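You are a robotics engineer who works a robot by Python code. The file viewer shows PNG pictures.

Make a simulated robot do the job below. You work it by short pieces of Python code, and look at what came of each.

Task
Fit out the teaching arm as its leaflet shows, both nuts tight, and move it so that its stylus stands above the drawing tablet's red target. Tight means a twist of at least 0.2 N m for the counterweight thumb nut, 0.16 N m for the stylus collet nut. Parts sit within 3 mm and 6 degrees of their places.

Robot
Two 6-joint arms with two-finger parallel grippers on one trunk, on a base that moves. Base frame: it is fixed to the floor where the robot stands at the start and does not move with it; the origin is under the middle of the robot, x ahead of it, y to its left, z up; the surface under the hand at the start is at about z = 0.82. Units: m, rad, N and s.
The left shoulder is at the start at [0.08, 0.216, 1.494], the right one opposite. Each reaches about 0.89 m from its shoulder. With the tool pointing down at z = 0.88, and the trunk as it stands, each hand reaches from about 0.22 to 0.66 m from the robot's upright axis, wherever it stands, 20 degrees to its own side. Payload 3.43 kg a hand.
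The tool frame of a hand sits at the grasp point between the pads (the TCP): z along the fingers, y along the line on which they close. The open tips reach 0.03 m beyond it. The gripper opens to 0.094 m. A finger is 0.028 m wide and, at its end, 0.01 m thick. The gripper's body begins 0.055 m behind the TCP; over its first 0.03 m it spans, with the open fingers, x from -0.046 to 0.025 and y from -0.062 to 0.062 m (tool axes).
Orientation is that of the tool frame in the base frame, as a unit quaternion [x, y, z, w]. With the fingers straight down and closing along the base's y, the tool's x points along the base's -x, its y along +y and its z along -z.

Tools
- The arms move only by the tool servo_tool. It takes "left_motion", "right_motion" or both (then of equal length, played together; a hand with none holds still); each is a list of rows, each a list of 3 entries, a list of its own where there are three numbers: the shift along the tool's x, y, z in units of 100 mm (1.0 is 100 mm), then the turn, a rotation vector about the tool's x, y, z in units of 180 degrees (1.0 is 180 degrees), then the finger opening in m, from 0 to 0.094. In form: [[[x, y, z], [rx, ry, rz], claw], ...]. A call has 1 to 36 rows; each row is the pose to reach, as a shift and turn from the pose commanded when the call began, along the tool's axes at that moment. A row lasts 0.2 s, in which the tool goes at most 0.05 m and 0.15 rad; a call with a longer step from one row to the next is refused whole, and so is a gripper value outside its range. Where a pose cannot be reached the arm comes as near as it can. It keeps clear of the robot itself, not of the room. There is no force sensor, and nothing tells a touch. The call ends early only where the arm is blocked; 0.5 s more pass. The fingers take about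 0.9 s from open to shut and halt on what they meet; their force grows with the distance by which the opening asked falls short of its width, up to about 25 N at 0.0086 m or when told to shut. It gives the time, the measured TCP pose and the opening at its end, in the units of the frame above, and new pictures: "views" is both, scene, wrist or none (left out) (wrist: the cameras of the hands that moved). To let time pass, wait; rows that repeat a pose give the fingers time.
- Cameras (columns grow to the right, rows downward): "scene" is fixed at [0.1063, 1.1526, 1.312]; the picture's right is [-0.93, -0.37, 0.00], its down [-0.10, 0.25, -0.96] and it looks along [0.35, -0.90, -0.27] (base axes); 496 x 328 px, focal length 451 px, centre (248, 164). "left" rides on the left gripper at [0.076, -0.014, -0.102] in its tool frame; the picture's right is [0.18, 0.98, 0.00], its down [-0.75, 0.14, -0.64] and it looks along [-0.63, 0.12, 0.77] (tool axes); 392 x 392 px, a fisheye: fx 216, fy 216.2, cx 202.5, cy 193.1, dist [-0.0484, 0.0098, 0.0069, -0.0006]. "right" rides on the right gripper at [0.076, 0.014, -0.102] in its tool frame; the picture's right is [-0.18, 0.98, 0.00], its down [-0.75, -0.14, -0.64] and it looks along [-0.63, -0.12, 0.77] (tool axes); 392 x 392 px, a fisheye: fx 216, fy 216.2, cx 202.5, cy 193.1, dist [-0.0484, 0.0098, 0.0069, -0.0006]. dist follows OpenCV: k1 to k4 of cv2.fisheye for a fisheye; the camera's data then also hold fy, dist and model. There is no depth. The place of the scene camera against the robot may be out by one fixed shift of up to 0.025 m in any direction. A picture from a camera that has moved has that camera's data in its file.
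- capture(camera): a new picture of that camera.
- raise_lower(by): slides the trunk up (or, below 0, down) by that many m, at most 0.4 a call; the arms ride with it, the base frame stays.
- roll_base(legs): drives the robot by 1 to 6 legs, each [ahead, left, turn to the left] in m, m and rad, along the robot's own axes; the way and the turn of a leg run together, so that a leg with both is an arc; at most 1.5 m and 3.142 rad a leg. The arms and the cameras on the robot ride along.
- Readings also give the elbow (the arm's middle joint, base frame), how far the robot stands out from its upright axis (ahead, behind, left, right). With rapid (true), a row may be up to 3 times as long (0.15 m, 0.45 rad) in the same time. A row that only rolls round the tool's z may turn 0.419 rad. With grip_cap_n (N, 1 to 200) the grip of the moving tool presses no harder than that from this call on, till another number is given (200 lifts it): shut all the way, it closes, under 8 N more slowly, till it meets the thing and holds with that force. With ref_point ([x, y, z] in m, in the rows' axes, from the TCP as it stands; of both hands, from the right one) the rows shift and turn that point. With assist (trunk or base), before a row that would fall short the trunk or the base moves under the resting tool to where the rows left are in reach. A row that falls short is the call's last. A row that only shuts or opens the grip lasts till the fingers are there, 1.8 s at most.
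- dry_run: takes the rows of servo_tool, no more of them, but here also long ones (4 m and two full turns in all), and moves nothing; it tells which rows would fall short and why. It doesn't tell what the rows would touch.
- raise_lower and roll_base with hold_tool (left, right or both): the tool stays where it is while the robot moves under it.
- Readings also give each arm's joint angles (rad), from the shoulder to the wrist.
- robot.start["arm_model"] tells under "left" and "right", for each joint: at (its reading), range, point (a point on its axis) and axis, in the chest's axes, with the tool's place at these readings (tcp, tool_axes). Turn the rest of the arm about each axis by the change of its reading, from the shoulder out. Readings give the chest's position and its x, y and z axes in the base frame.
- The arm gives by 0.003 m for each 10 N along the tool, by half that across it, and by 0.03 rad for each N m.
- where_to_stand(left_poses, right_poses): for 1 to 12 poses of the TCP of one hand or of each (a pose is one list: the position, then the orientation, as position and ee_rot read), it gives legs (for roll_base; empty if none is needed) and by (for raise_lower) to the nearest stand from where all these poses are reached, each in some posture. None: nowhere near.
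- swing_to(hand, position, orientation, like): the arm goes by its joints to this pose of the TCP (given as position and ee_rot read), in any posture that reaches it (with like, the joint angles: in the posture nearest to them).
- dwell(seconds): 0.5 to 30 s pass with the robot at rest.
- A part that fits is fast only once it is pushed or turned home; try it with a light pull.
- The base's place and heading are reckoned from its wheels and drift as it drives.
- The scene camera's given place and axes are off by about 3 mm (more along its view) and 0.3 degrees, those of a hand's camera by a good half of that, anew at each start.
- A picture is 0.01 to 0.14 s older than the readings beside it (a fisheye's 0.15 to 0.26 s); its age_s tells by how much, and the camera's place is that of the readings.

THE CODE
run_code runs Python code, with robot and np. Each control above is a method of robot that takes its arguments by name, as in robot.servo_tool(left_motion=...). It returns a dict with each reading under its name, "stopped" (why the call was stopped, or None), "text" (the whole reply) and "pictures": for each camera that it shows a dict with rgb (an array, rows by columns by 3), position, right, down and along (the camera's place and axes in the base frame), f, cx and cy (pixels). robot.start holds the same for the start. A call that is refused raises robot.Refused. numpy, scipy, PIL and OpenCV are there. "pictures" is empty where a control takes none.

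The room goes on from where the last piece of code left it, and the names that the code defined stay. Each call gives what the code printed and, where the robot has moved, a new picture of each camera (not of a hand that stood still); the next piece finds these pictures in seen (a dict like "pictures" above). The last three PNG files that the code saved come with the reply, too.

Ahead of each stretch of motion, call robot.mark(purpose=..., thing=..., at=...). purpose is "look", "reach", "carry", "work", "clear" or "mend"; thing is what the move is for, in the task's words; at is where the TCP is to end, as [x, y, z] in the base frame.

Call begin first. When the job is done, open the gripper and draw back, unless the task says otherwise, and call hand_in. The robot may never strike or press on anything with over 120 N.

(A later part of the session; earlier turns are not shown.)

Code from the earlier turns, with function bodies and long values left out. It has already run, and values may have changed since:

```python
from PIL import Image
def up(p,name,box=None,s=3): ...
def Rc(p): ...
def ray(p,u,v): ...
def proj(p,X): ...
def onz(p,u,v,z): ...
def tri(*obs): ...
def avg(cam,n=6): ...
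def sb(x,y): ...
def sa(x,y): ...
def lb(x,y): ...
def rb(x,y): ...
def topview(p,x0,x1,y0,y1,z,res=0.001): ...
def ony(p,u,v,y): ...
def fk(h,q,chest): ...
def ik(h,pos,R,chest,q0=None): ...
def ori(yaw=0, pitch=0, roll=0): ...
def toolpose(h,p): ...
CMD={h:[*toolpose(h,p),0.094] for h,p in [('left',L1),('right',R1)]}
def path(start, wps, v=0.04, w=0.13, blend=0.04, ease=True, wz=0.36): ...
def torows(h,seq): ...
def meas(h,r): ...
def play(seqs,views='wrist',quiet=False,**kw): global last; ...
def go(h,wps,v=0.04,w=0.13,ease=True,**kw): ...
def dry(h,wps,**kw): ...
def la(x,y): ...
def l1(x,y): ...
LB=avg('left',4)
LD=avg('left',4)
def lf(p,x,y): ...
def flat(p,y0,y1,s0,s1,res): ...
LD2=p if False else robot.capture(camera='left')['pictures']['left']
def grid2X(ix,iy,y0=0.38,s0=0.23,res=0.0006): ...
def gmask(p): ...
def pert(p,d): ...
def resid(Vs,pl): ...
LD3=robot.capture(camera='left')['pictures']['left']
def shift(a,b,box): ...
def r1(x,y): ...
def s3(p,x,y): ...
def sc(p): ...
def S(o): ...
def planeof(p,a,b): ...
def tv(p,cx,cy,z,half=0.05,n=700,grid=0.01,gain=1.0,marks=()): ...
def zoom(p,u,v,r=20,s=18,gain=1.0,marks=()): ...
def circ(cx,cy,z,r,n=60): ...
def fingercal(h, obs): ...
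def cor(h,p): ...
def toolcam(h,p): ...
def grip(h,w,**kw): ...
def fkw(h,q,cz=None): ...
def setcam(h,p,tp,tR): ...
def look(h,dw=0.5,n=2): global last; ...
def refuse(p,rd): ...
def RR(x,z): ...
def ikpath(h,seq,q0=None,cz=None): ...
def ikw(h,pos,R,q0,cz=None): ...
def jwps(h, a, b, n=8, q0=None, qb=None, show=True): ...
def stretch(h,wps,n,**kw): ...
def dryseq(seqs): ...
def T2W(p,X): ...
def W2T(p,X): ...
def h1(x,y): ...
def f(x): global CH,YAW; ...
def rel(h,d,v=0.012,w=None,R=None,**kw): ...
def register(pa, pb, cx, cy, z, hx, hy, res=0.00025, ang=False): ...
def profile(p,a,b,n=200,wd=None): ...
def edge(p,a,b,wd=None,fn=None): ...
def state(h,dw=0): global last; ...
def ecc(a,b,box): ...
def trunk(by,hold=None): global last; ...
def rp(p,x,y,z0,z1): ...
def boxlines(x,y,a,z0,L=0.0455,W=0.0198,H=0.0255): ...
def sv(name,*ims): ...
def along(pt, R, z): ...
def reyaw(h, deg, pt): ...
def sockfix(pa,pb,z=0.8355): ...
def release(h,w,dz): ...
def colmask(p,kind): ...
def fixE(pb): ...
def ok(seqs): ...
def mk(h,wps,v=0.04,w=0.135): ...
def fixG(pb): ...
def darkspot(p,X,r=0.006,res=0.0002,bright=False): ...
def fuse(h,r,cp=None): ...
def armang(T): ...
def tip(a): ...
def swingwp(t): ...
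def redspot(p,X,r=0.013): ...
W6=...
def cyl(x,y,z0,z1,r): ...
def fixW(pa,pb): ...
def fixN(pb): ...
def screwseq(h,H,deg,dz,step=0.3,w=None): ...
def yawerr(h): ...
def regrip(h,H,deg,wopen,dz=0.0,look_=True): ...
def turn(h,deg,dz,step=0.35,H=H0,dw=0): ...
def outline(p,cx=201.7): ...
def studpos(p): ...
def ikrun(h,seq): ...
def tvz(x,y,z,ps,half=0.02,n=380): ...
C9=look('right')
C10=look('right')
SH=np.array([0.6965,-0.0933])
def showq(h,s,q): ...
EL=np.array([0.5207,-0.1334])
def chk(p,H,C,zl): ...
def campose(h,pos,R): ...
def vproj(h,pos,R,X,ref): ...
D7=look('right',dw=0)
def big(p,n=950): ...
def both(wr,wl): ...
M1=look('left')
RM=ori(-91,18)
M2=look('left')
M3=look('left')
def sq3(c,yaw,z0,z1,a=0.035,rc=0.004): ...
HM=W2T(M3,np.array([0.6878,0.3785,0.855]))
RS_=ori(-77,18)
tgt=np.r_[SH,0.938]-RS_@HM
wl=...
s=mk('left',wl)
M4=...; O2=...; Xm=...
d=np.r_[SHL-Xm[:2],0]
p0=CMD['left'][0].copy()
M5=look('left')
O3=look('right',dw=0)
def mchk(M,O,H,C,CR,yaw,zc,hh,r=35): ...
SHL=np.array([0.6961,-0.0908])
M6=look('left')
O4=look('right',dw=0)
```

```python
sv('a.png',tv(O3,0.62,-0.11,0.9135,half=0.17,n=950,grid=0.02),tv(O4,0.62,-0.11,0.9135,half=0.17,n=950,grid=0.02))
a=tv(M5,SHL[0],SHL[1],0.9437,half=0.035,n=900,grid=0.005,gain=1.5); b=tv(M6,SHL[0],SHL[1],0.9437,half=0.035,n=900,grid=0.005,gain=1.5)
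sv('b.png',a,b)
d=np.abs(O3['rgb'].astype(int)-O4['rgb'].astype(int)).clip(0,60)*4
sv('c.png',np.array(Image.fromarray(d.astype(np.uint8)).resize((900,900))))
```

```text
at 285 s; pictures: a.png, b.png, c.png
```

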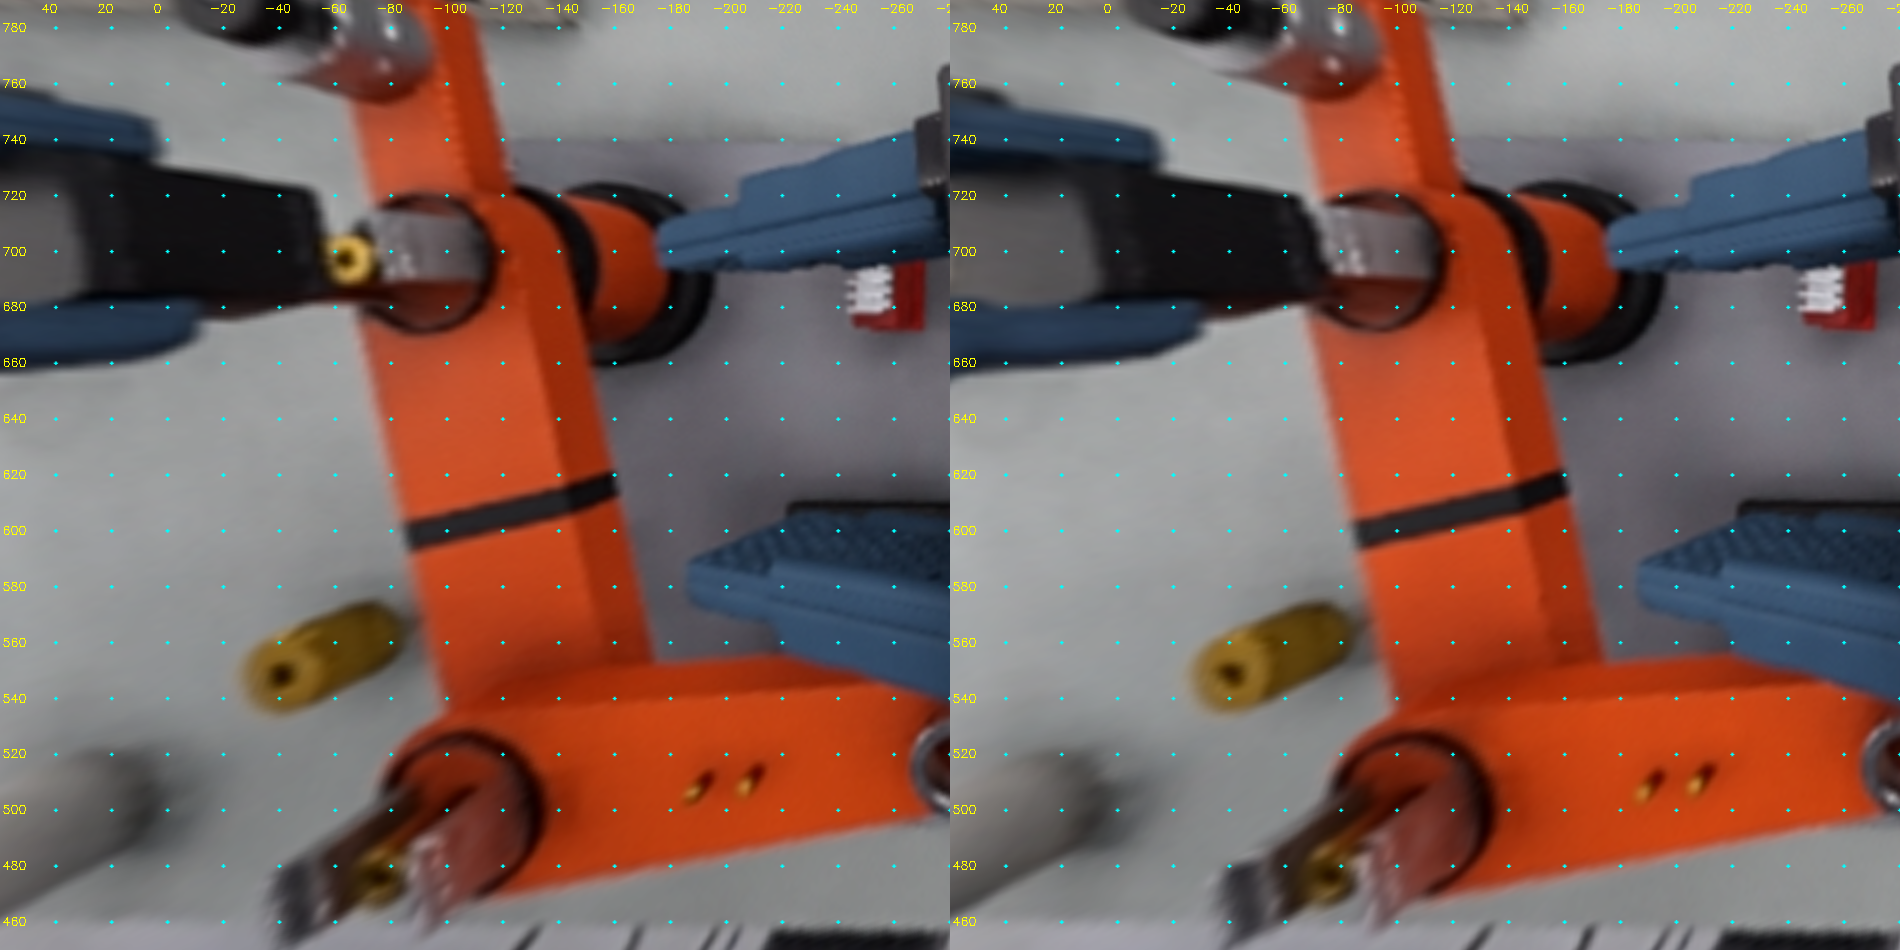

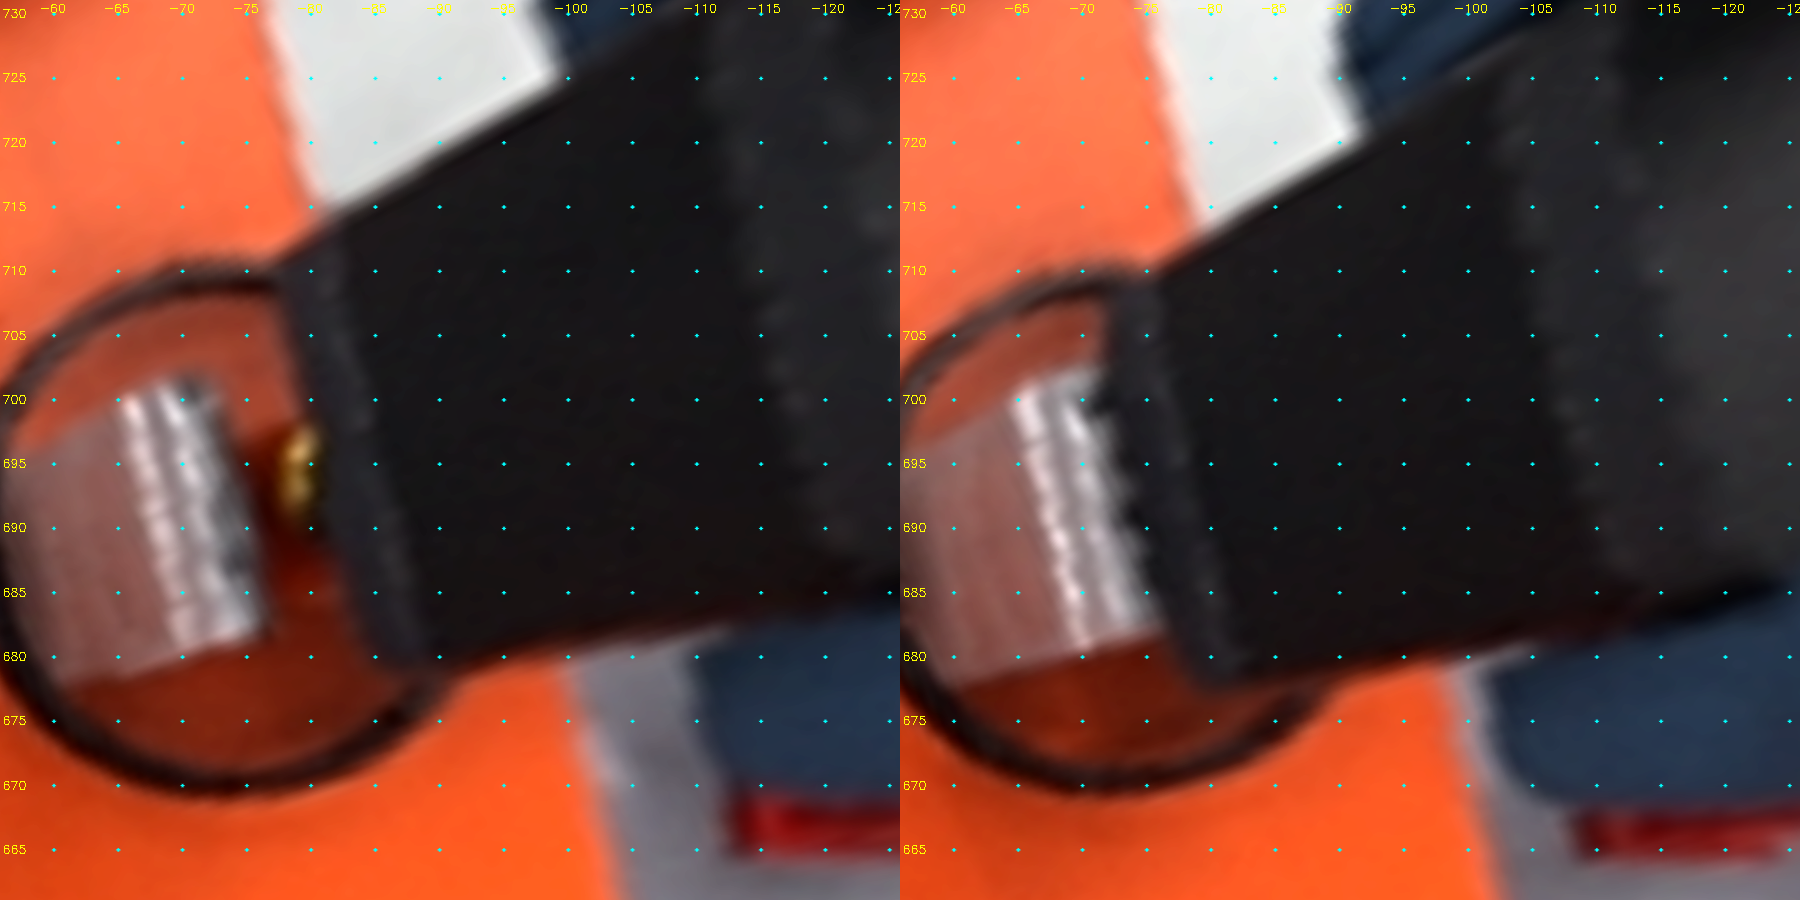

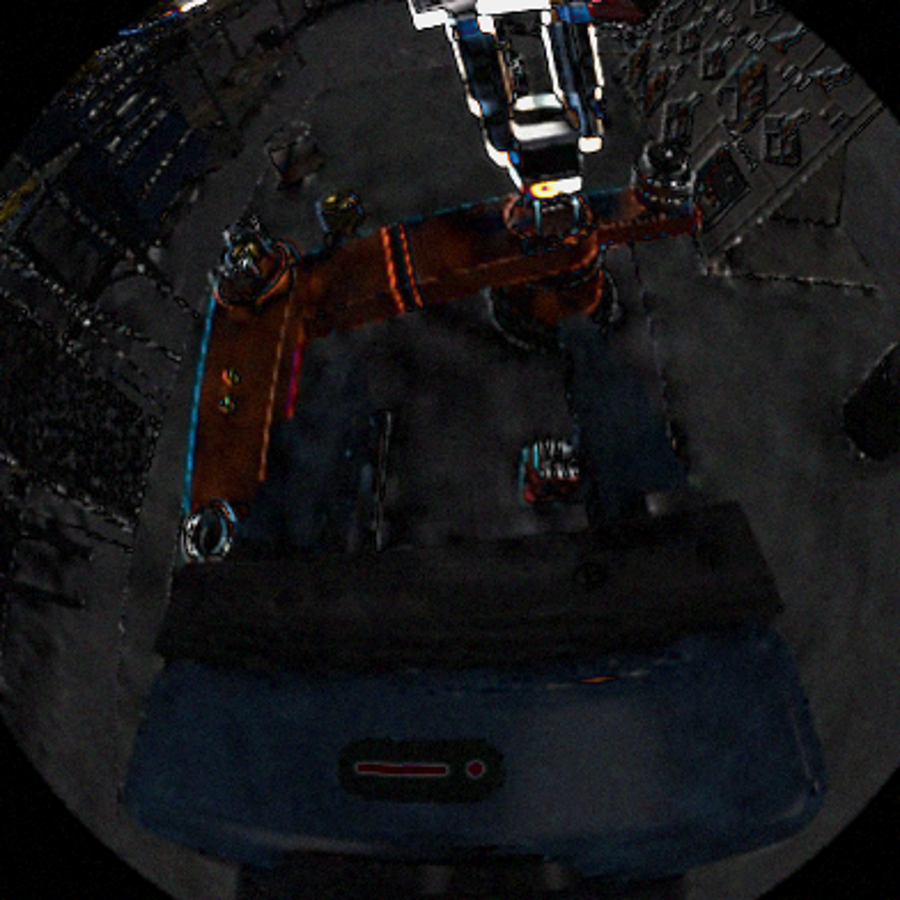

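```python
p0=CMD['left'][0].copy(); dy=np.array([-0.225,0.974,0])*0.0015
go('left',[(p0+dy*0.5+[0,0,0.003],RS_,0.0,0.003),(p0+dy+[0,0,0.003],RS_,0.0,0.001),(p0+dy+[0,0,-0.002],RS_,0.0,0.002)],views=None,ease=False)
M7=look('left'); O5=look('right',dw=0)
sv('a.png',*mchk(M7,O5,HM,SHL,SH,13,0.9355,0.039))
```

```text
left t 285.9 cmd [ 0.6937 -0.0851  0.9846] err cam mm [ 3.  -1.3  5.4] err read [ 3.  -1.3  5.4] rot deg [-0.23 -0.33  0.12] w 0.0348 q [-0.3, 0.222, 0.0, 1.611, 0.274, -1.658, -0.99] chest z 1.4841
left look tcp [ 0.6962 -0.0858  0.99  ] err [ 2.5 -0.7  5.4] spread [[0.5, -0.5, 0.0], [-0.2, 0.2, -0.1], [-0.3, 0.3, 0.1]] rot [-0.24 -0.4   0.08] w 0.0348 t 286.4
right look tcp [ 0.6603 -0.2759  0.9945] err [ 0.3 -0.9 -0.5] spread [[0.3, 0.2, 0.5], [-0.1, -0.1, -0.7], [-0.2, -0.1, 0.2]] rot [ 0.15 -0.25  0.21] w 0.06 t 286.4
held [ 0.6968 -0.0904  0.9439] d [-0.7 -0.4]
at 286 s; pictures: scene, a.png
```

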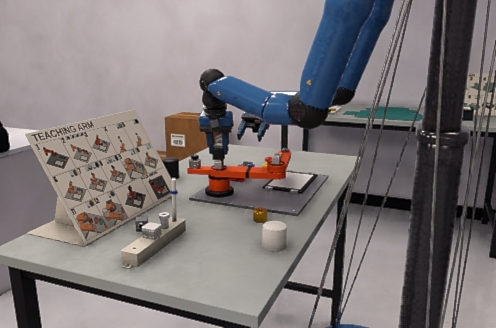

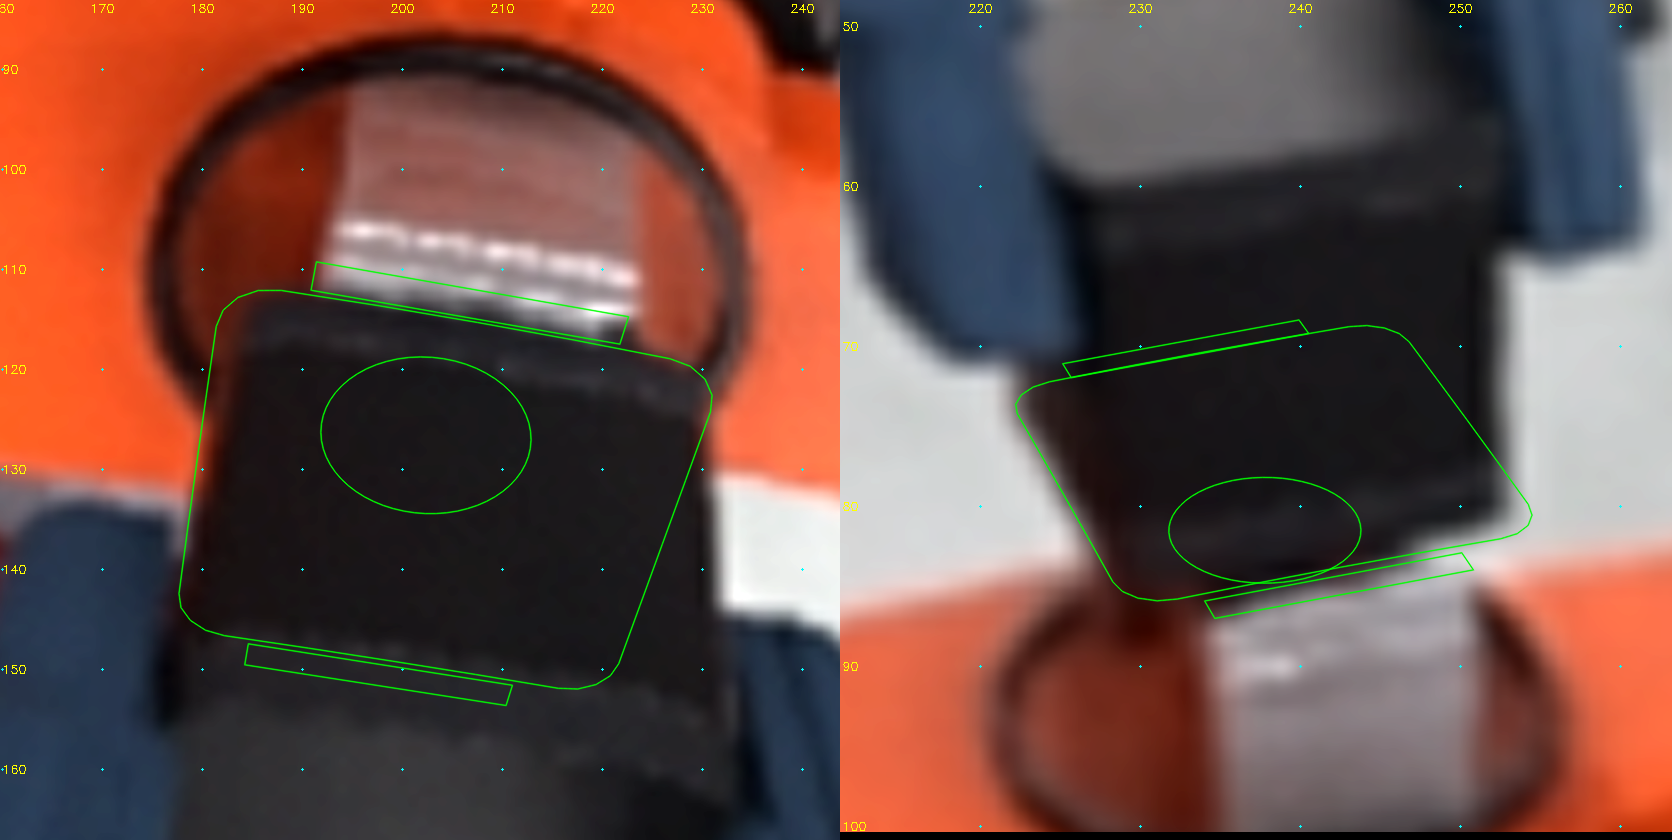

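```python
from scipy.ndimage import map_coordinates
def prof(p,C,yaw,z,ys,xr=0.006,x0=0.0):
    t=np.radians(yaw); e1=np.array([np.cos(t),np.sin(t),0]); e2=np.array([-np.sin(t),np.cos(t),0])
    g=p['rgb'].astype(float); out=[]
    for y in ys:
        P=np.array([np.r_[C,z]+e2*y+e1*x for x in np.linspace(x0-xr,x0+xr,25)])
        uv=np.array([proj(p,X) for X in P])
        out.append([map_coordinates(g[...,k],[uv[:,1],uv[:,0]],order=3).mean() for k in range(3)])
    return np.array(out)
def plot(curves,xs,W=1500,H=420,ymax=256):
    import cv2
    im=np.full((H,W,3),255,np.uint8); X=lambda x:int((x-xs[0])/(xs[-1]-xs[0])*(W-1))
    for x in np.arange(np.ceil(min(xs)*1e3),max(xs)*1e3+.01,1):
        cv2.line(im,(X(x/1e3),0),(X(x/1e3),H),(215,215,215),1); cv2.putText(im,str(int(x)),(X(x/1e3)-8,H-4),0,0.38,(0,0,0),1)
    cols=[(255,0,0),(0,160,0),(0,0,255),(0,0,0),(200,0,200),(230,140,0)]
    for c,col in zip(curves,cols):
        pts=np.array([[X(x),int(H-20-(H-30)*y/ymax)] for x,y in zip(xs,c)],np.int32); cv2.polylines(im,[pts],False,col,2,cv2.LINE_AA)
    return im
ys=np.arange(0.030,0.008,-0.0002)
cur=[prof(p,SHL,13.5,0.9439,ys)[:,2] for p in (M5,M6,M7)]
Xm3=T2W(M3,HM); cur.append(prof(M3,Xm3[:2],-1,Xm3[2],ys)[:,2])
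Xm4=T2W(M4,HM); cur.append(prof(M4,Xm4[:2],13,Xm4[2],ys,xr=0.004,x0=0.009)[:,2])
a=plot(cur,ys)
ys2=np.arange(0.026,-0.026,-0.0002)
b=plot([prof(C9,SH,13.5,0.943,ys2,xr=0.002,x0=-0.002)[:,2],prof(C10,SH,13.5,0.943,ys2,xr=0.004)[:,2],prof(W6,np.array([0.6957,-0.0929]),14.3,0.943,ys2)[:,2],prof(D7,EL,8,0.9645,ys2,xr=0.004)[:,2]],ys2)
sv('a.png',np.vstack([a,b]))
```

```text
at 286 s; pictures: a.png
```

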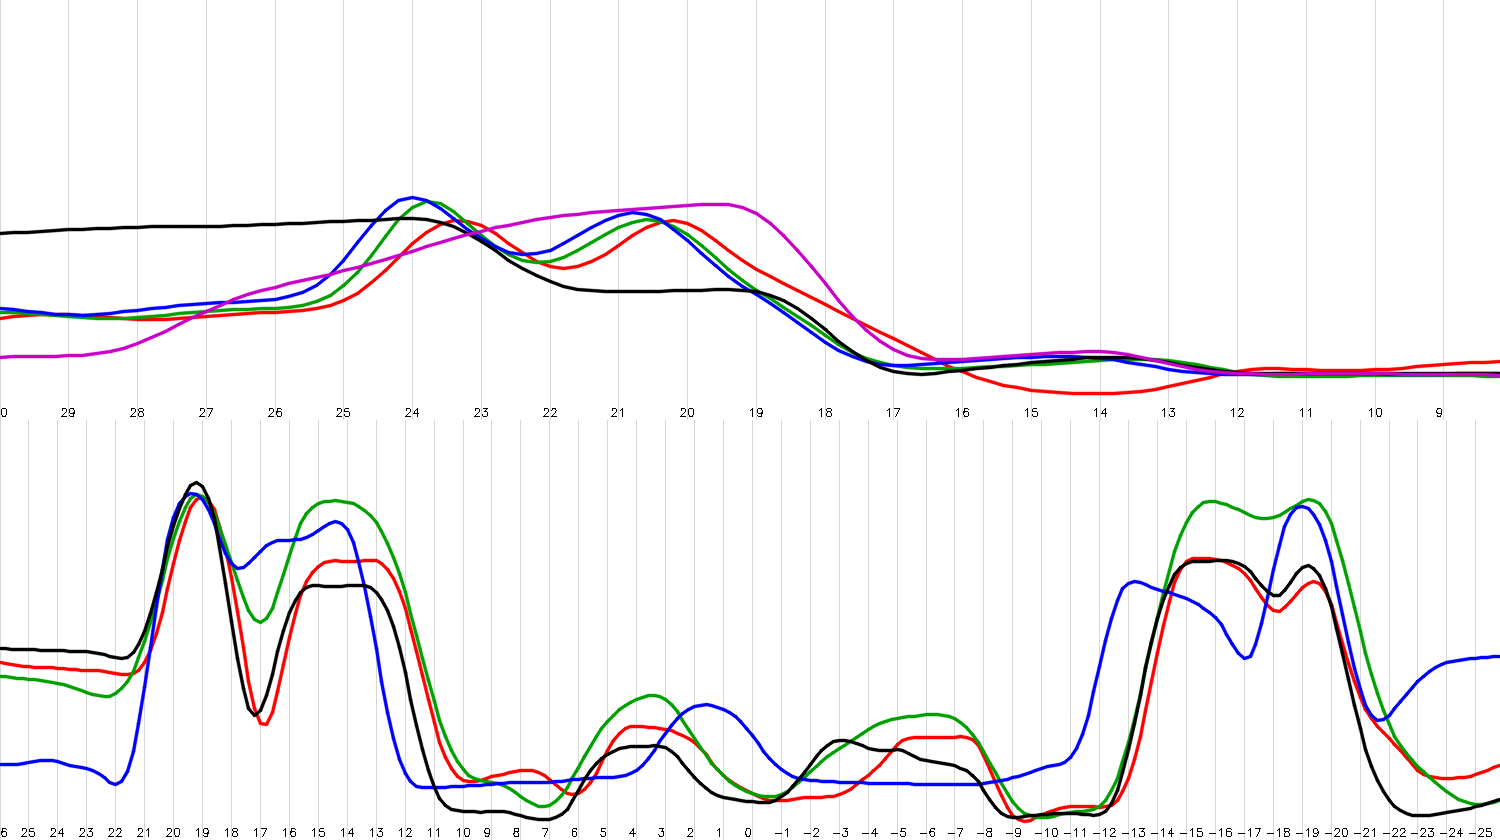

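```python
rel('left',[-0.0003,0.0,-0.004],v=0.002)
M8=look('left'); O6=look('right',dw=0)
sv('a.png',*mchk(M8,O6,HM,SHL,SH,13,0.9355,0.039))
```

```text
left look tcp [ 0.6955 -0.0862  0.9895] err [ 2.1 -1.1  8.9] spread [[-0.5, -0.8, -0.0], [0.3, -0.3, -1.6], [0.2, 1.2, 1.6]] rot [-0.3  -0.45  0.04] w 0.0347 t 287.8
right look tcp [ 0.6607 -0.2761  0.9947] err [ 0.7 -1.1 -0.3] spread [[0.0, 0.2, 0.7], [0.7, -0.1, -1.1], [-0.7, -0.1, 0.4]] rot [ 0.12 -0.3   0.16] w 0.06 t 287.8
held [ 0.6962 -0.0908  0.9434] d [-0.1 -0. ]
at 288 s; pictures: scene, a.png
```

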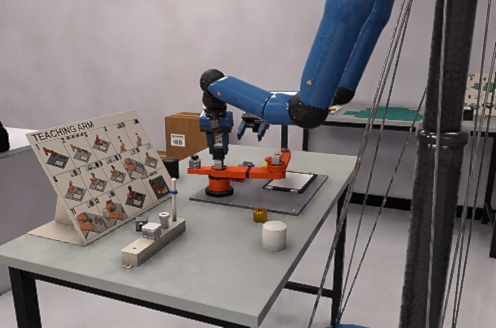

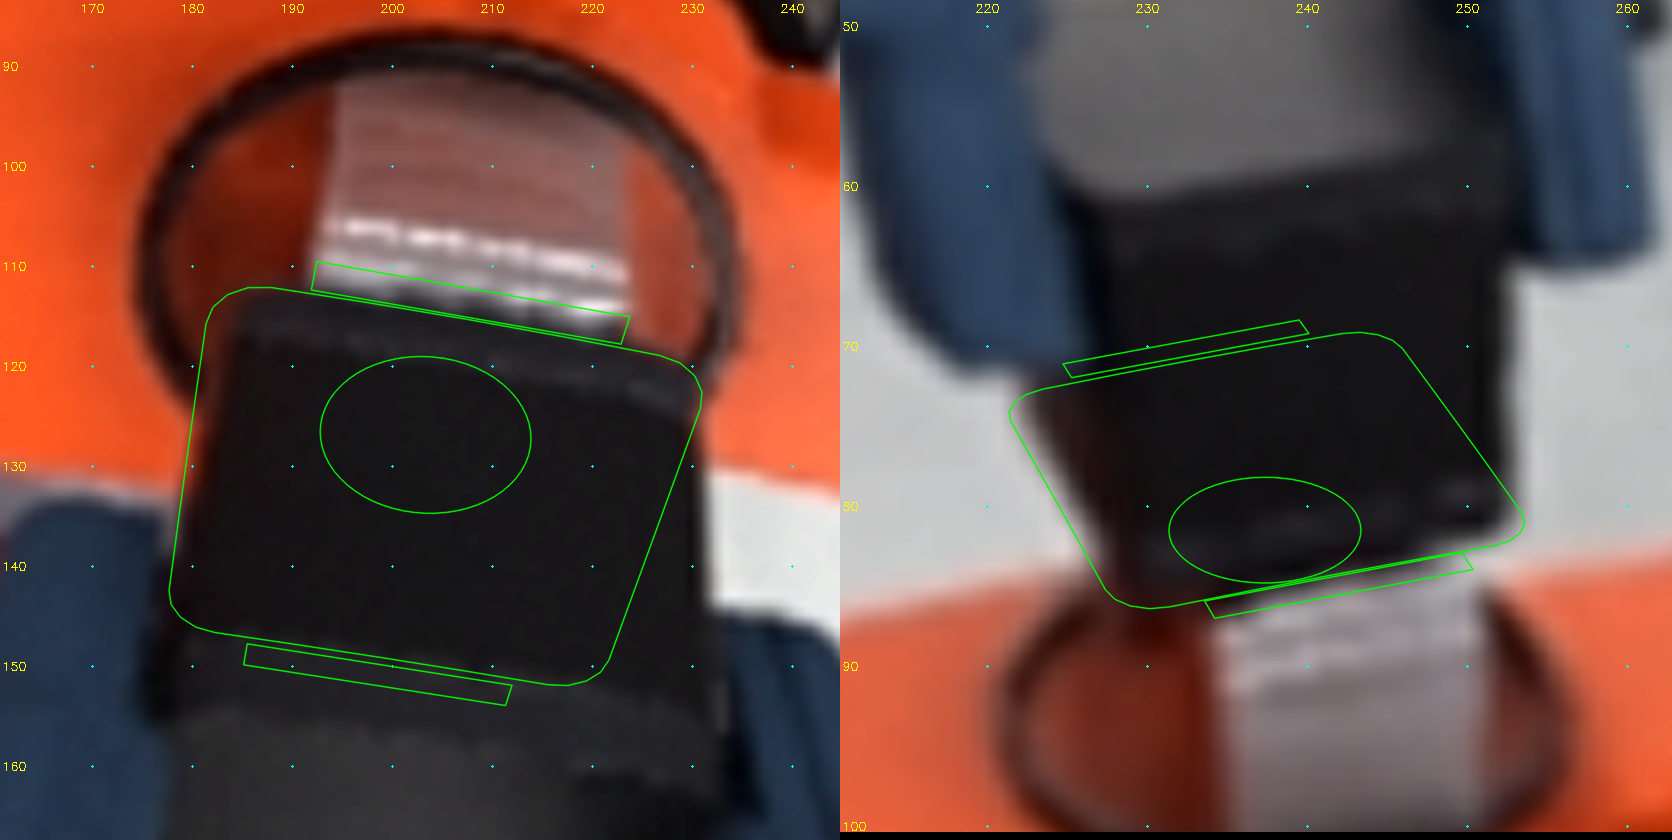

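```python
def peak(p,C,yaw,z,y0,y1,x0,xr=0.003):
    ys=np.arange(y0,y1,0.0001); c=prof(p,C,yaw,z,ys,xr=xr,x0=x0)[:,2]; return ys[np.argmax(c)]*1e3
def edge(p,C,yaw,z,y0,y1,x0,xr=0.002,ch=2):
    ys=np.arange(y0,y1,0.0001); c=prof(p,C,yaw,z,ys,xr=xr,x0=x0)[:,ch]; g=np.abs(np.gradient(c)); return ys[np.argmax(g)]*1e3
for nm,p in (('M5',M5),('M6',M6),('M7',M7),('M8',M8)):
    print(nm,[round(peak(p,SHL,13,0.9439,0.0225,0.026,x),2) for x in (-0.007,0,0.007)],[round(peak(p,SHL,13,0.9439,0.019,0.022,x),2) for x in (-0.007,0,0.007)])
for nm,p,yw in (('M3',M3,-1),('M4',M4,13)):
    X_=T2W(p,HM); print(nm,[round(edge(p,X_[:2],yw,X_[2],0.016,0.020,x,ch=0),2) for x in (-0.011,-0.006,0,0.006,0.011)])
# link edge direction in M4
print([round(edge(M4,SHL,13,0.9142,-0.032,-0.018,x,xr=0.005,ch=0),2) for x in (-0.04,-0.07,-0.11)])
X4=T2W(M4,HM)-[0.0002,0.0025,0.0007]
u,v=proj(O2,X4)
sv('a.png',zoom(O2,238,62,r=14,s=30,gain=1.2),zoom(O2,238,62,r=14,s=30,gain=1.2,marks=sq3(X4,13,X4[2],X4[2])[:1]+[circ(X4[0],X4[1],X4[2]-L,0.0025) for L in (0.008,0.012)]))
```

```text
M5 [np.float64(23.4), np.float64(23.3), np.float64(23.4)] [np.float64(20.2), np.float64(20.2), np.float64(20.4)]
M6 [np.float64(23.7), np.float64(23.7), np.float64(23.8)] [np.float64(20.6), np.float64(20.7), np.float64(20.6)]
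M7 [np.float64(23.9), np.float64(24.1), np.float64(23.9)] [np.float64(20.7), np.float64(20.9), np.float64(20.7)]
M8 [np.float64(24.1), np.float64(24.2), np.float64(24.1)] [np.float64(20.9), np.float64(21.0), np.float64(21.0)]
M3 [np.float64(17.6), np.float64(17.9), np.float64(18.0), np.float64(18.1), np.float64(18.0)]
M4 [np.float64(17.8), np.float64(17.9), np.float64(18.0), np.float64(18.2), np.float64(18.0)]
[np.float64(-29.7), np.float64(-29.6), np.float64(-29.7)]
at 288 s; pictures: a.png
```

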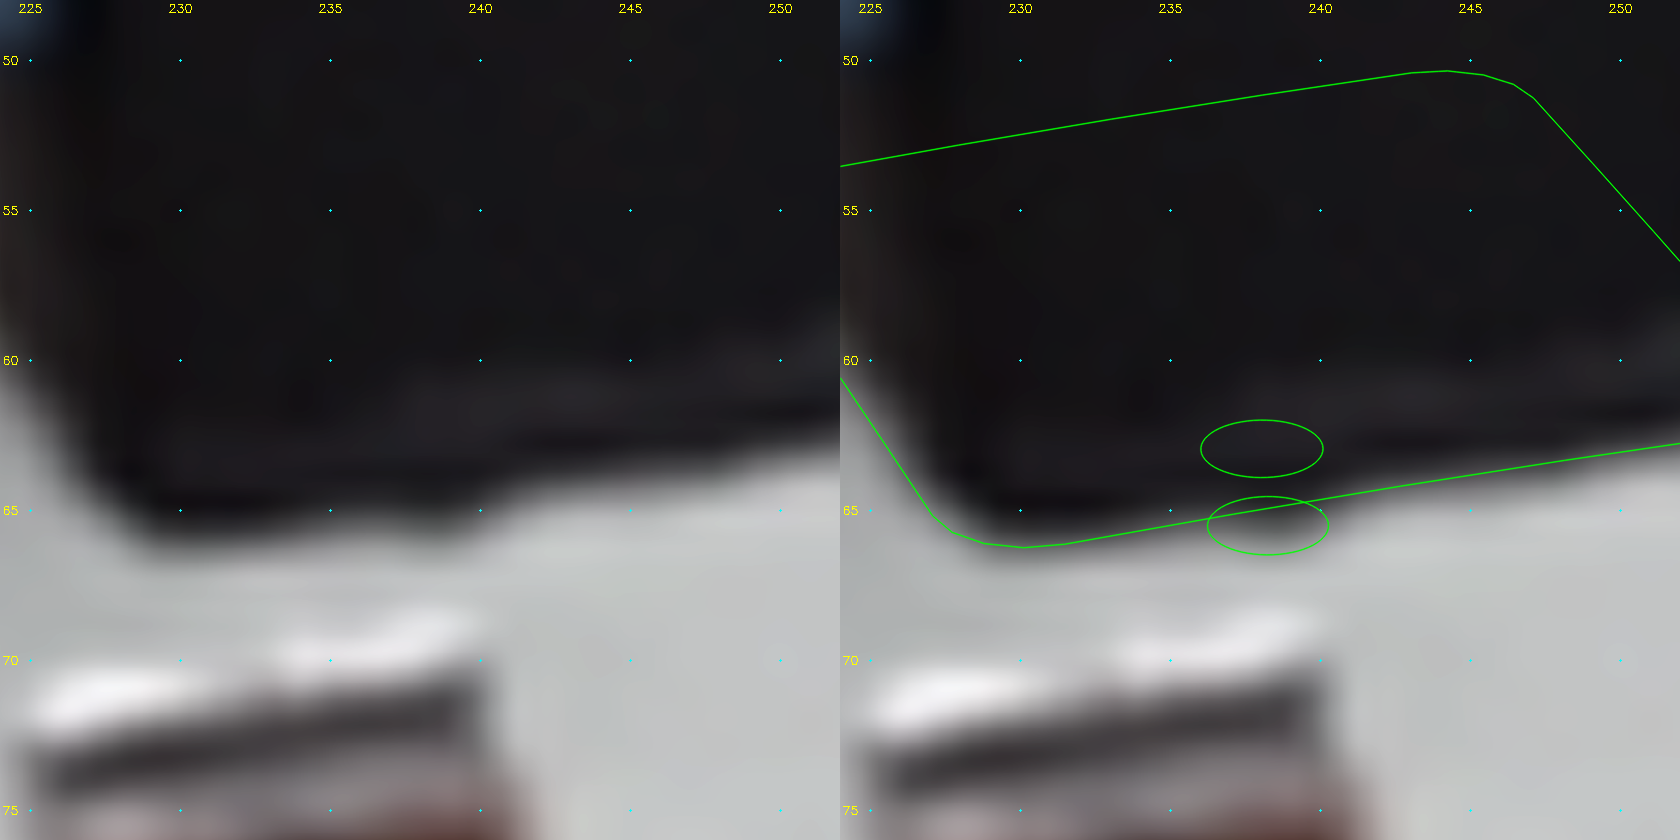

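```python
p0=CMD['left'][0].copy(); e2=np.array([-0.225,0.974,0])
RS2_=ori(-77.6,18)
up=np.array([0,0,0.0065])
seq=[(p0+up*0.6,RS_,0.0),(p0+up,RS2_,0.0),(p0+up+e2*0.0005,RS2_,0.0),(p0+up+e2*0.001,RS2_,0.0),(p0+up+e2*0.0014,RS2_,0.0)]
play({'left':seq},views=None)
M9=look('left'); O7=look('right',dw=0)
sv('a.png',*mchk(M9,O7,HM,SHL,SH,13,0.9355,0.039))
print([round(peak(M9,SHL,13,0.9439,0.019,0.0225,x),2) for x in (-0.007,0,0.007)])
```

```text
left t 288.9 cmd [ 0.6931 -0.0837  0.9871] err cam mm [ 1.5 -3.   2.4] err read [ 1.5 -3.   2.4] rot deg [-0.45 -0.51  0.25] w 0.0349 q [-0.3, 0.218, 0.0, 1.614, 0.276, -1.655, -1.0] chest z 1.4843
left look tcp [ 0.695  -0.0858  0.9895] err [ 1.9 -2.1  2.4] spread [[-0.3, -0.8, 0.0], [-0.2, 0.2, -0.0], [0.6, 0.6, -0.0]] rot [-0.39 -0.54  0.22] w 0.0349 t 289.4
right look tcp [ 0.6611 -0.2764  0.9942] err [ 1.1 -1.4 -0.8] spread [[0.4, -0.3, -0.9], [0.1, 0.1, 0.5], [-0.6, 0.2, 0.4]] rot [ 0.1  -0.22  0.25] w 0.06 t 289.4
held [ 0.6957 -0.0905  0.9434] d [ 0.4 -0.3]
[np.float64(20.8), np.float64(21.0), np.float64(21.1)]
at 289 s; pictures: scene, a.png
```

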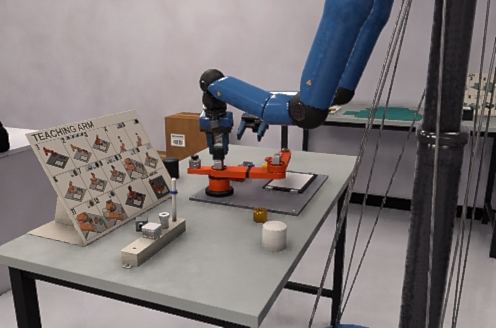

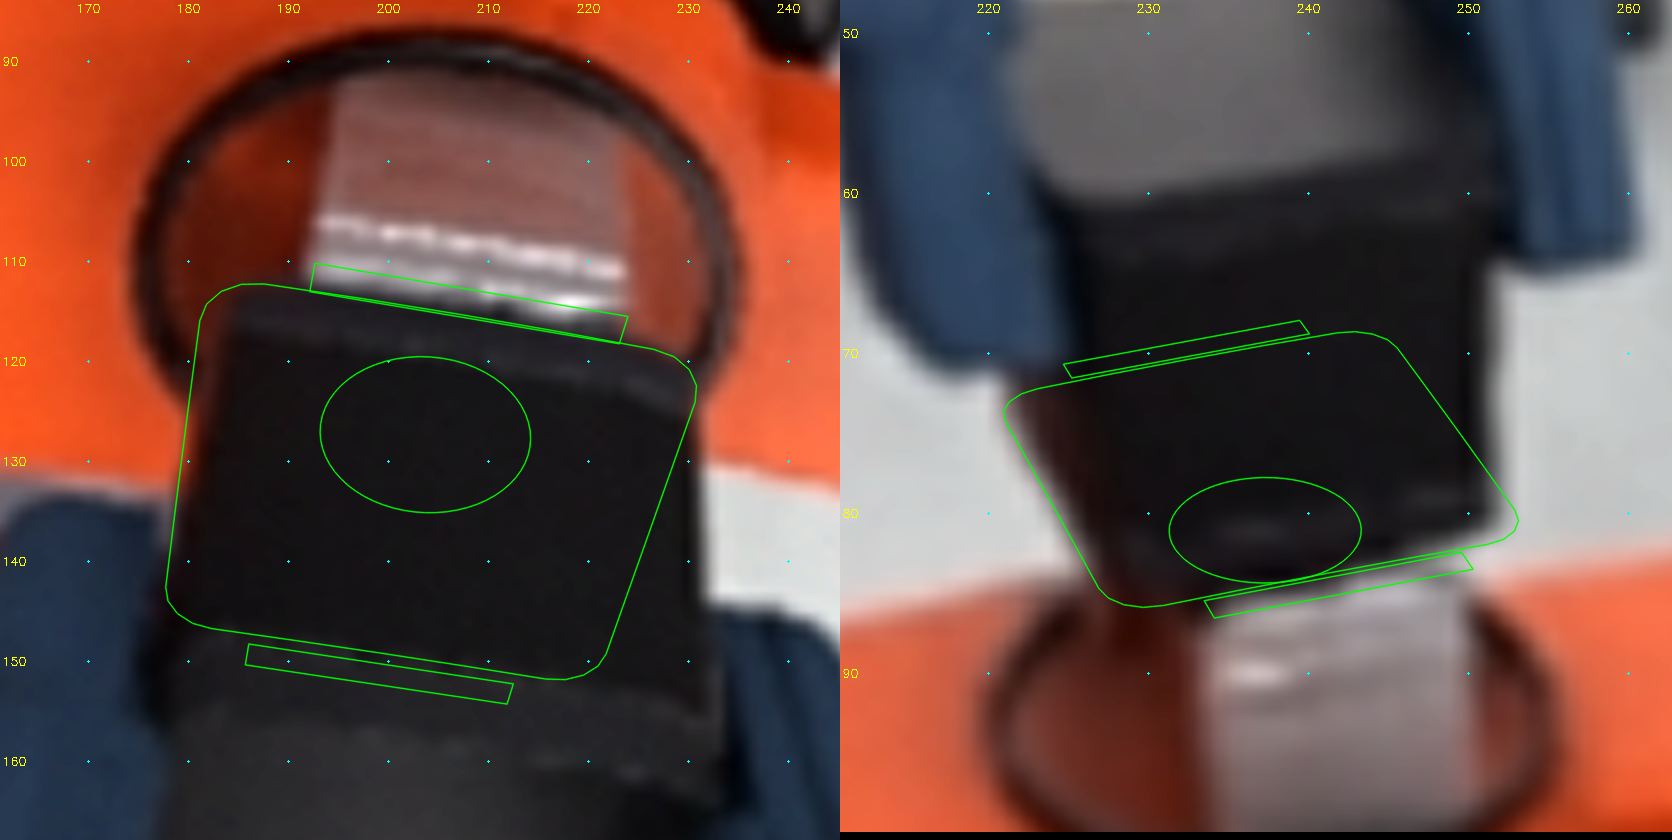

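```python
p0=CMD['left'][0].copy()
dn=np.array([0,0,-0.001])
seq=[(p0+dn*min(k,2)*0.75-e2*0.0006*k,RS2_,0.0) for k in range(1,7)]
play({'left':seq},views=None)
M10=look('left'); O8=look('right',dw=0)
sv('a.png',*mchk(M10,O8,HM,SHL,SH,13,0.9355,0.039))
print([round(peak(M10,SHL,13,0.9439,0.0225,0.026,x),2) for x in (-0.007,0,0.007)])
```

```text
left t 290.8 cmd [ 0.6939 -0.0872  0.9856] err cam mm [0.8 0.4 3.8] err read [0.8 0.4 3.8] rot deg [-0.14 -0.31  0.3 ] w 0.0349 q [-0.304, 0.222, 0.0, 1.609, 0.272, -1.656, -0.998] chest z 1.4844
left look tcp [ 0.695  -0.0862  0.9891] err [1.1 1.  3.5] spread [[-0.3, -0.7, 0.3], [0.4, -0.5, -0.5], [-0.1, 1.3, 0.2]] rot [-0.05 -0.39  0.21] w 0.0349 t 291.3
right look tcp [ 0.6608 -0.2761  0.9943] err [ 0.8 -1.1 -0.7] spread [[0.2, -0.2, -0.7], [0.1, -0.1, -0.4], [-0.3, 0.4, 1.1]] rot [ 0.13 -0.24  0.2 ] w 0.06 t 291.3
held [ 0.6956 -0.0906  0.943 ] d [ 0.5 -0.2]
[np.float64(24.3), np.float64(24.4), np.float64(24.3)]
at 291 s; pictures: scene, a.png
```

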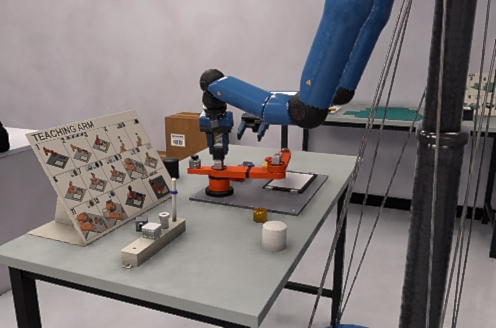

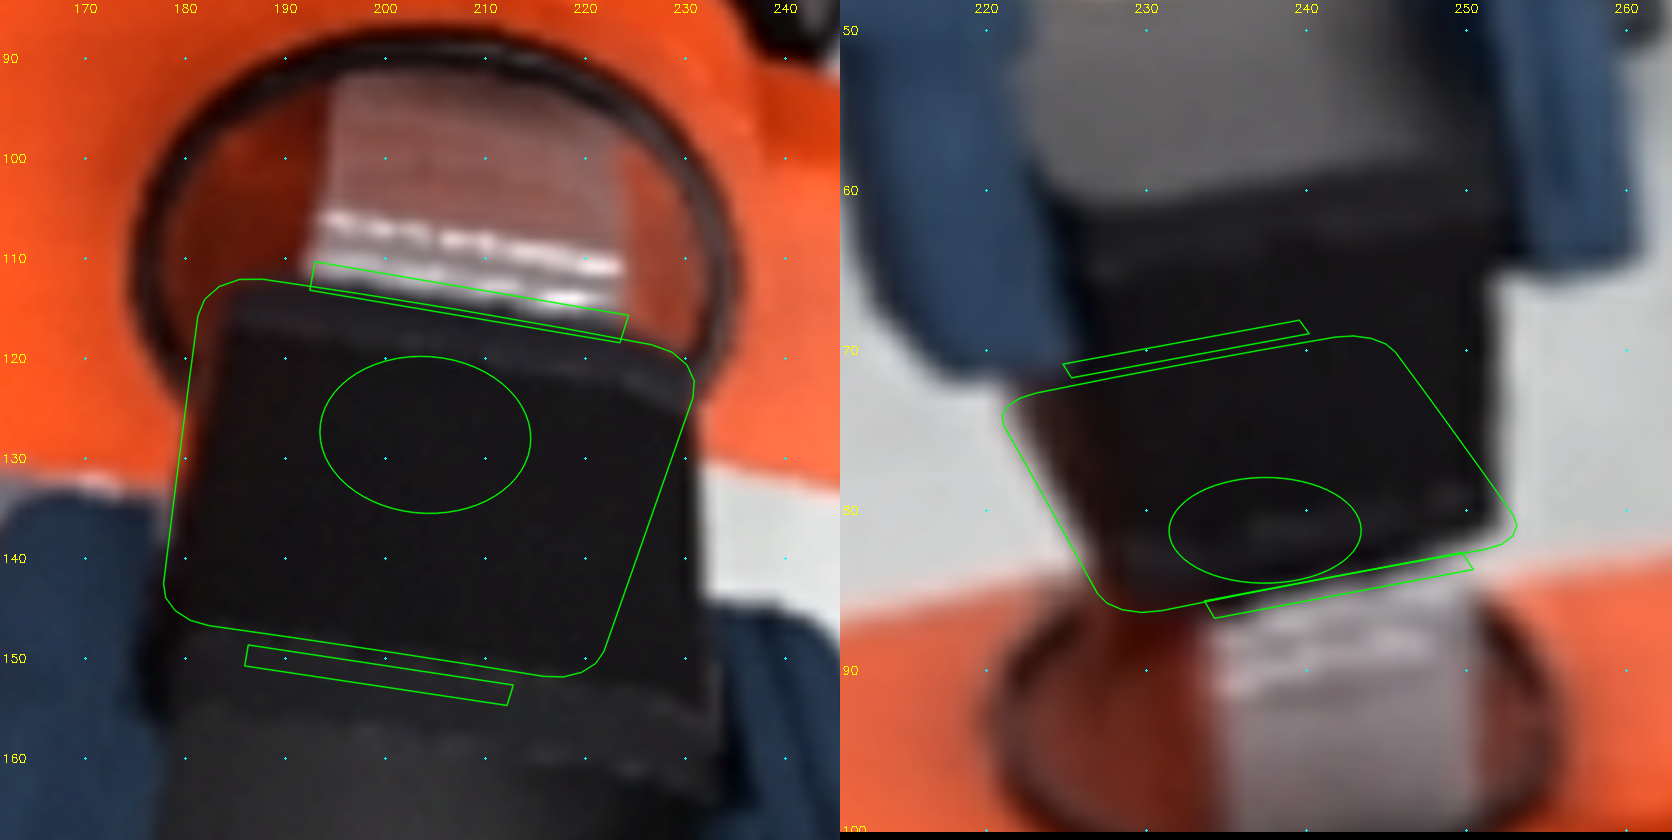

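```python
p0=CMD['left'][0].copy()
seq=[(p0-e2*0.0005*k,ori(-77.6+dy_,18),0.0) for k,dy_ in zip(range(1,7),(0.8,-0.8,-0.8,0.8,0.8,0))]
play({'left':seq},views=None)
M11=look('left'); O9=look('right',dw=0)
sv('a.png',*mchk(M11,O9,HM,SHL,SH,13,0.9355,0.039))
print([round(peak(M11,SHL,13,0.9439,0.0225,0.026,x),2) for x in (-0.007,0,0.007)])
```

```text
left t 292.8 cmd [ 0.6946 -0.0901  0.9856] err cam mm [-0.6  1.8  2.6] err read [-0.6  1.8  2.6] rot deg [ 0.35 -0.29  0.07] w 0.0349 q [-0.312, 0.23, 0.0, 1.597, 0.264, -1.662, -0.993] chest z 1.4821
left look tcp [ 0.695  -0.0883  0.9876] err [0.4 1.9 2. ] spread [[-0.9, -0.0, 0.6], [0.3, -0.8, -1.2], [0.6, 0.8, 0.7]] rot [ 0.45 -0.08 -0.08] w 0.0349 t 293.3
right look tcp [ 0.6603 -0.2758  0.9934] err [ 0.3 -0.8 -1.6] spread [[-0.4, 0.5, -0.1], [0.6, -0.4, -0.9], [-0.2, -0.2, 1.0]] rot [ 0.15 -0.22  0.24] w 0.06 t 293.3
held [ 0.6953 -0.0923  0.9415] d [0.8 1.5]
[np.float64(24.8), np.float64(24.9), np.float64(24.9)]
at 293 s; pictures: scene, a.png
```

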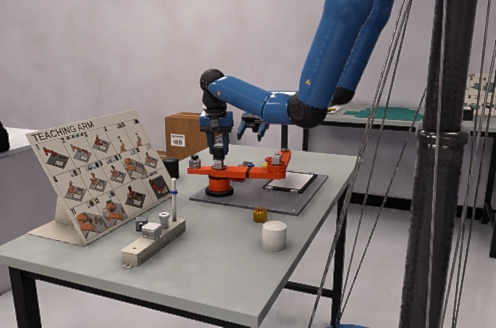

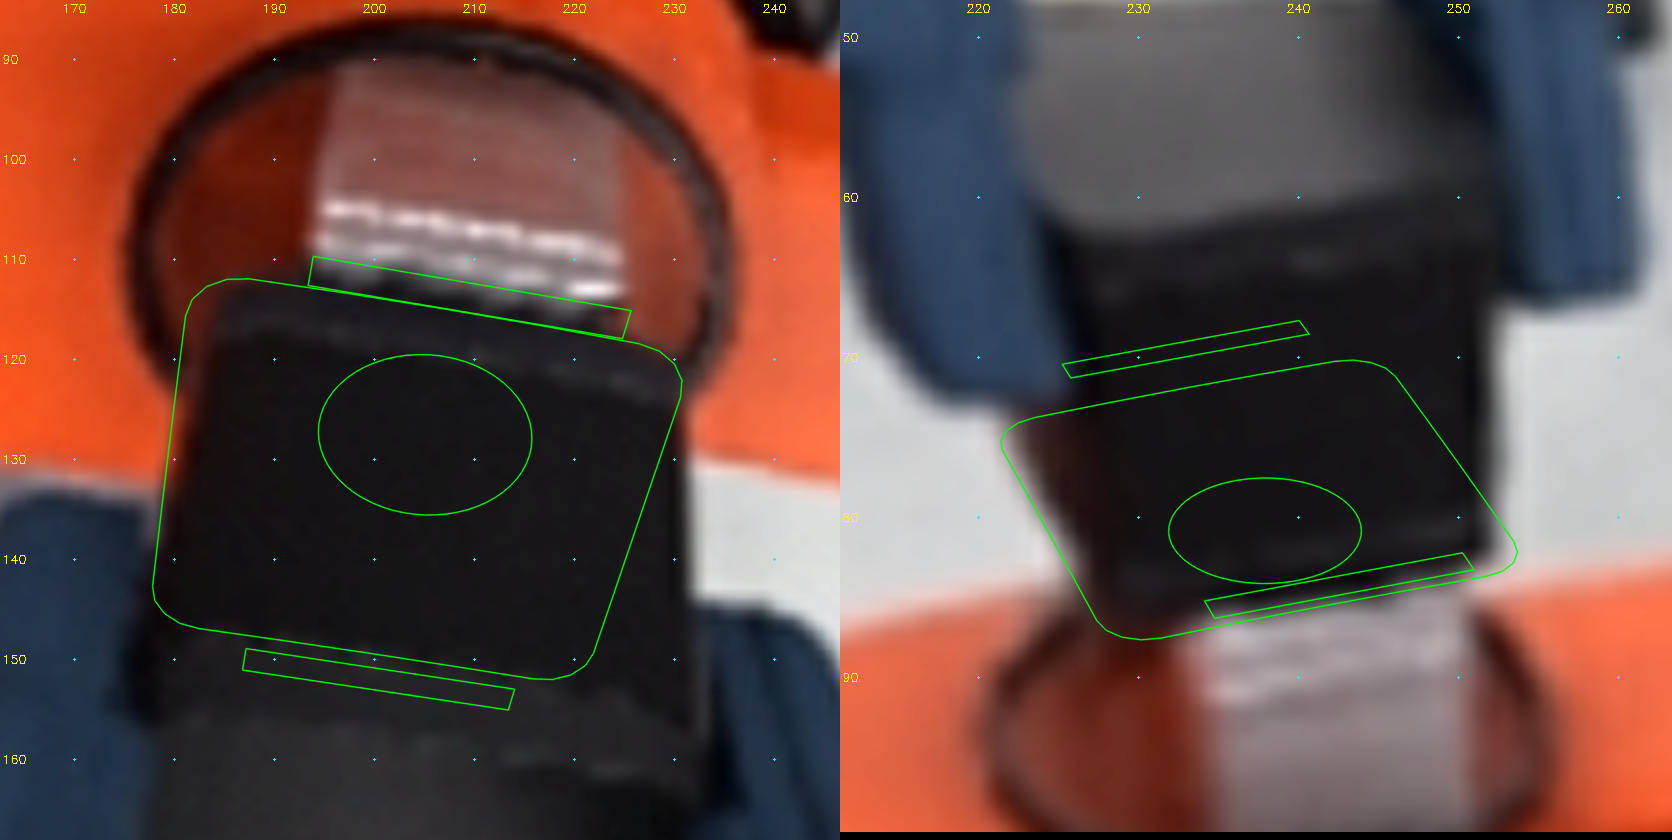

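```python
import cv2
def persp(p,u,v,fov=30,n=900,rot=0,gain=1.0):
    # pinhole view centred on pixel (u,v)
    d=onz(p,u,v,p['position'][2]-0.1)-p['position'] if False else None
    K=np.array([[p['f'],0,p['cx']],[0,p['fy'],p['cy']],[0,0,1]]); D=np.array(p['dist'],float)
    x=cv2.fisheye.undistortPoints(np.array([[[u,v]]],float),K,D)[0,0]; z=np.r_[x,1]; z/=np.linalg.norm(z)
    Rw=np.array([p['right'],p['down'],p['along']]); dn=Rw@np.array([0,0,-1.0]); y=dn-z*(dn@z); y/=np.linalg.norm(y); xx=np.cross(y,z)
    a=np.radians(rot); xx,y=xx*np.cos(a)+y*np.sin(a),-xx*np.sin(a)+y*np.cos(a)
    t=np.tan(np.radians(fov/2)); g=np.linspace(-t,t,n); X,Y=np.meshgrid(g,g); V=z+X[...,None]*xx+Y[...,None]*y
    r=np.hypot(V[...,0],V[...,1]); th=np.arctan2(r,V[...,2]); td=th*(1+D[0]*th**2+D[1]*th**4+D[2]*th**6+D[3]*th**8)
    mu=(p['cx']+p['f']*td*V[...,0]/r).astype(np.float32); mv=(p['cy']+p['fy']*td*V[...,1]/r).astype(np.float32)
    return np.clip(cv2.remap(p['rgb'],mu,mv,cv2.INTER_LANCZOS4)*gain,0,255).astype(np.uint8)
sv('a.png',persp(LD,170,185,fov=34,gain=1.4),persp(LD2,170,185,fov=70,gain=1.4))
sv('b.png',persp(M2,355,262,fov=36,gain=1.4),persp(M1,355,235,fov=36,gain=1.4))
sv('c.png',big(LD3),big(LB))
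```

```text
at 293 s; pictures: a.png, b.png, c.png
```

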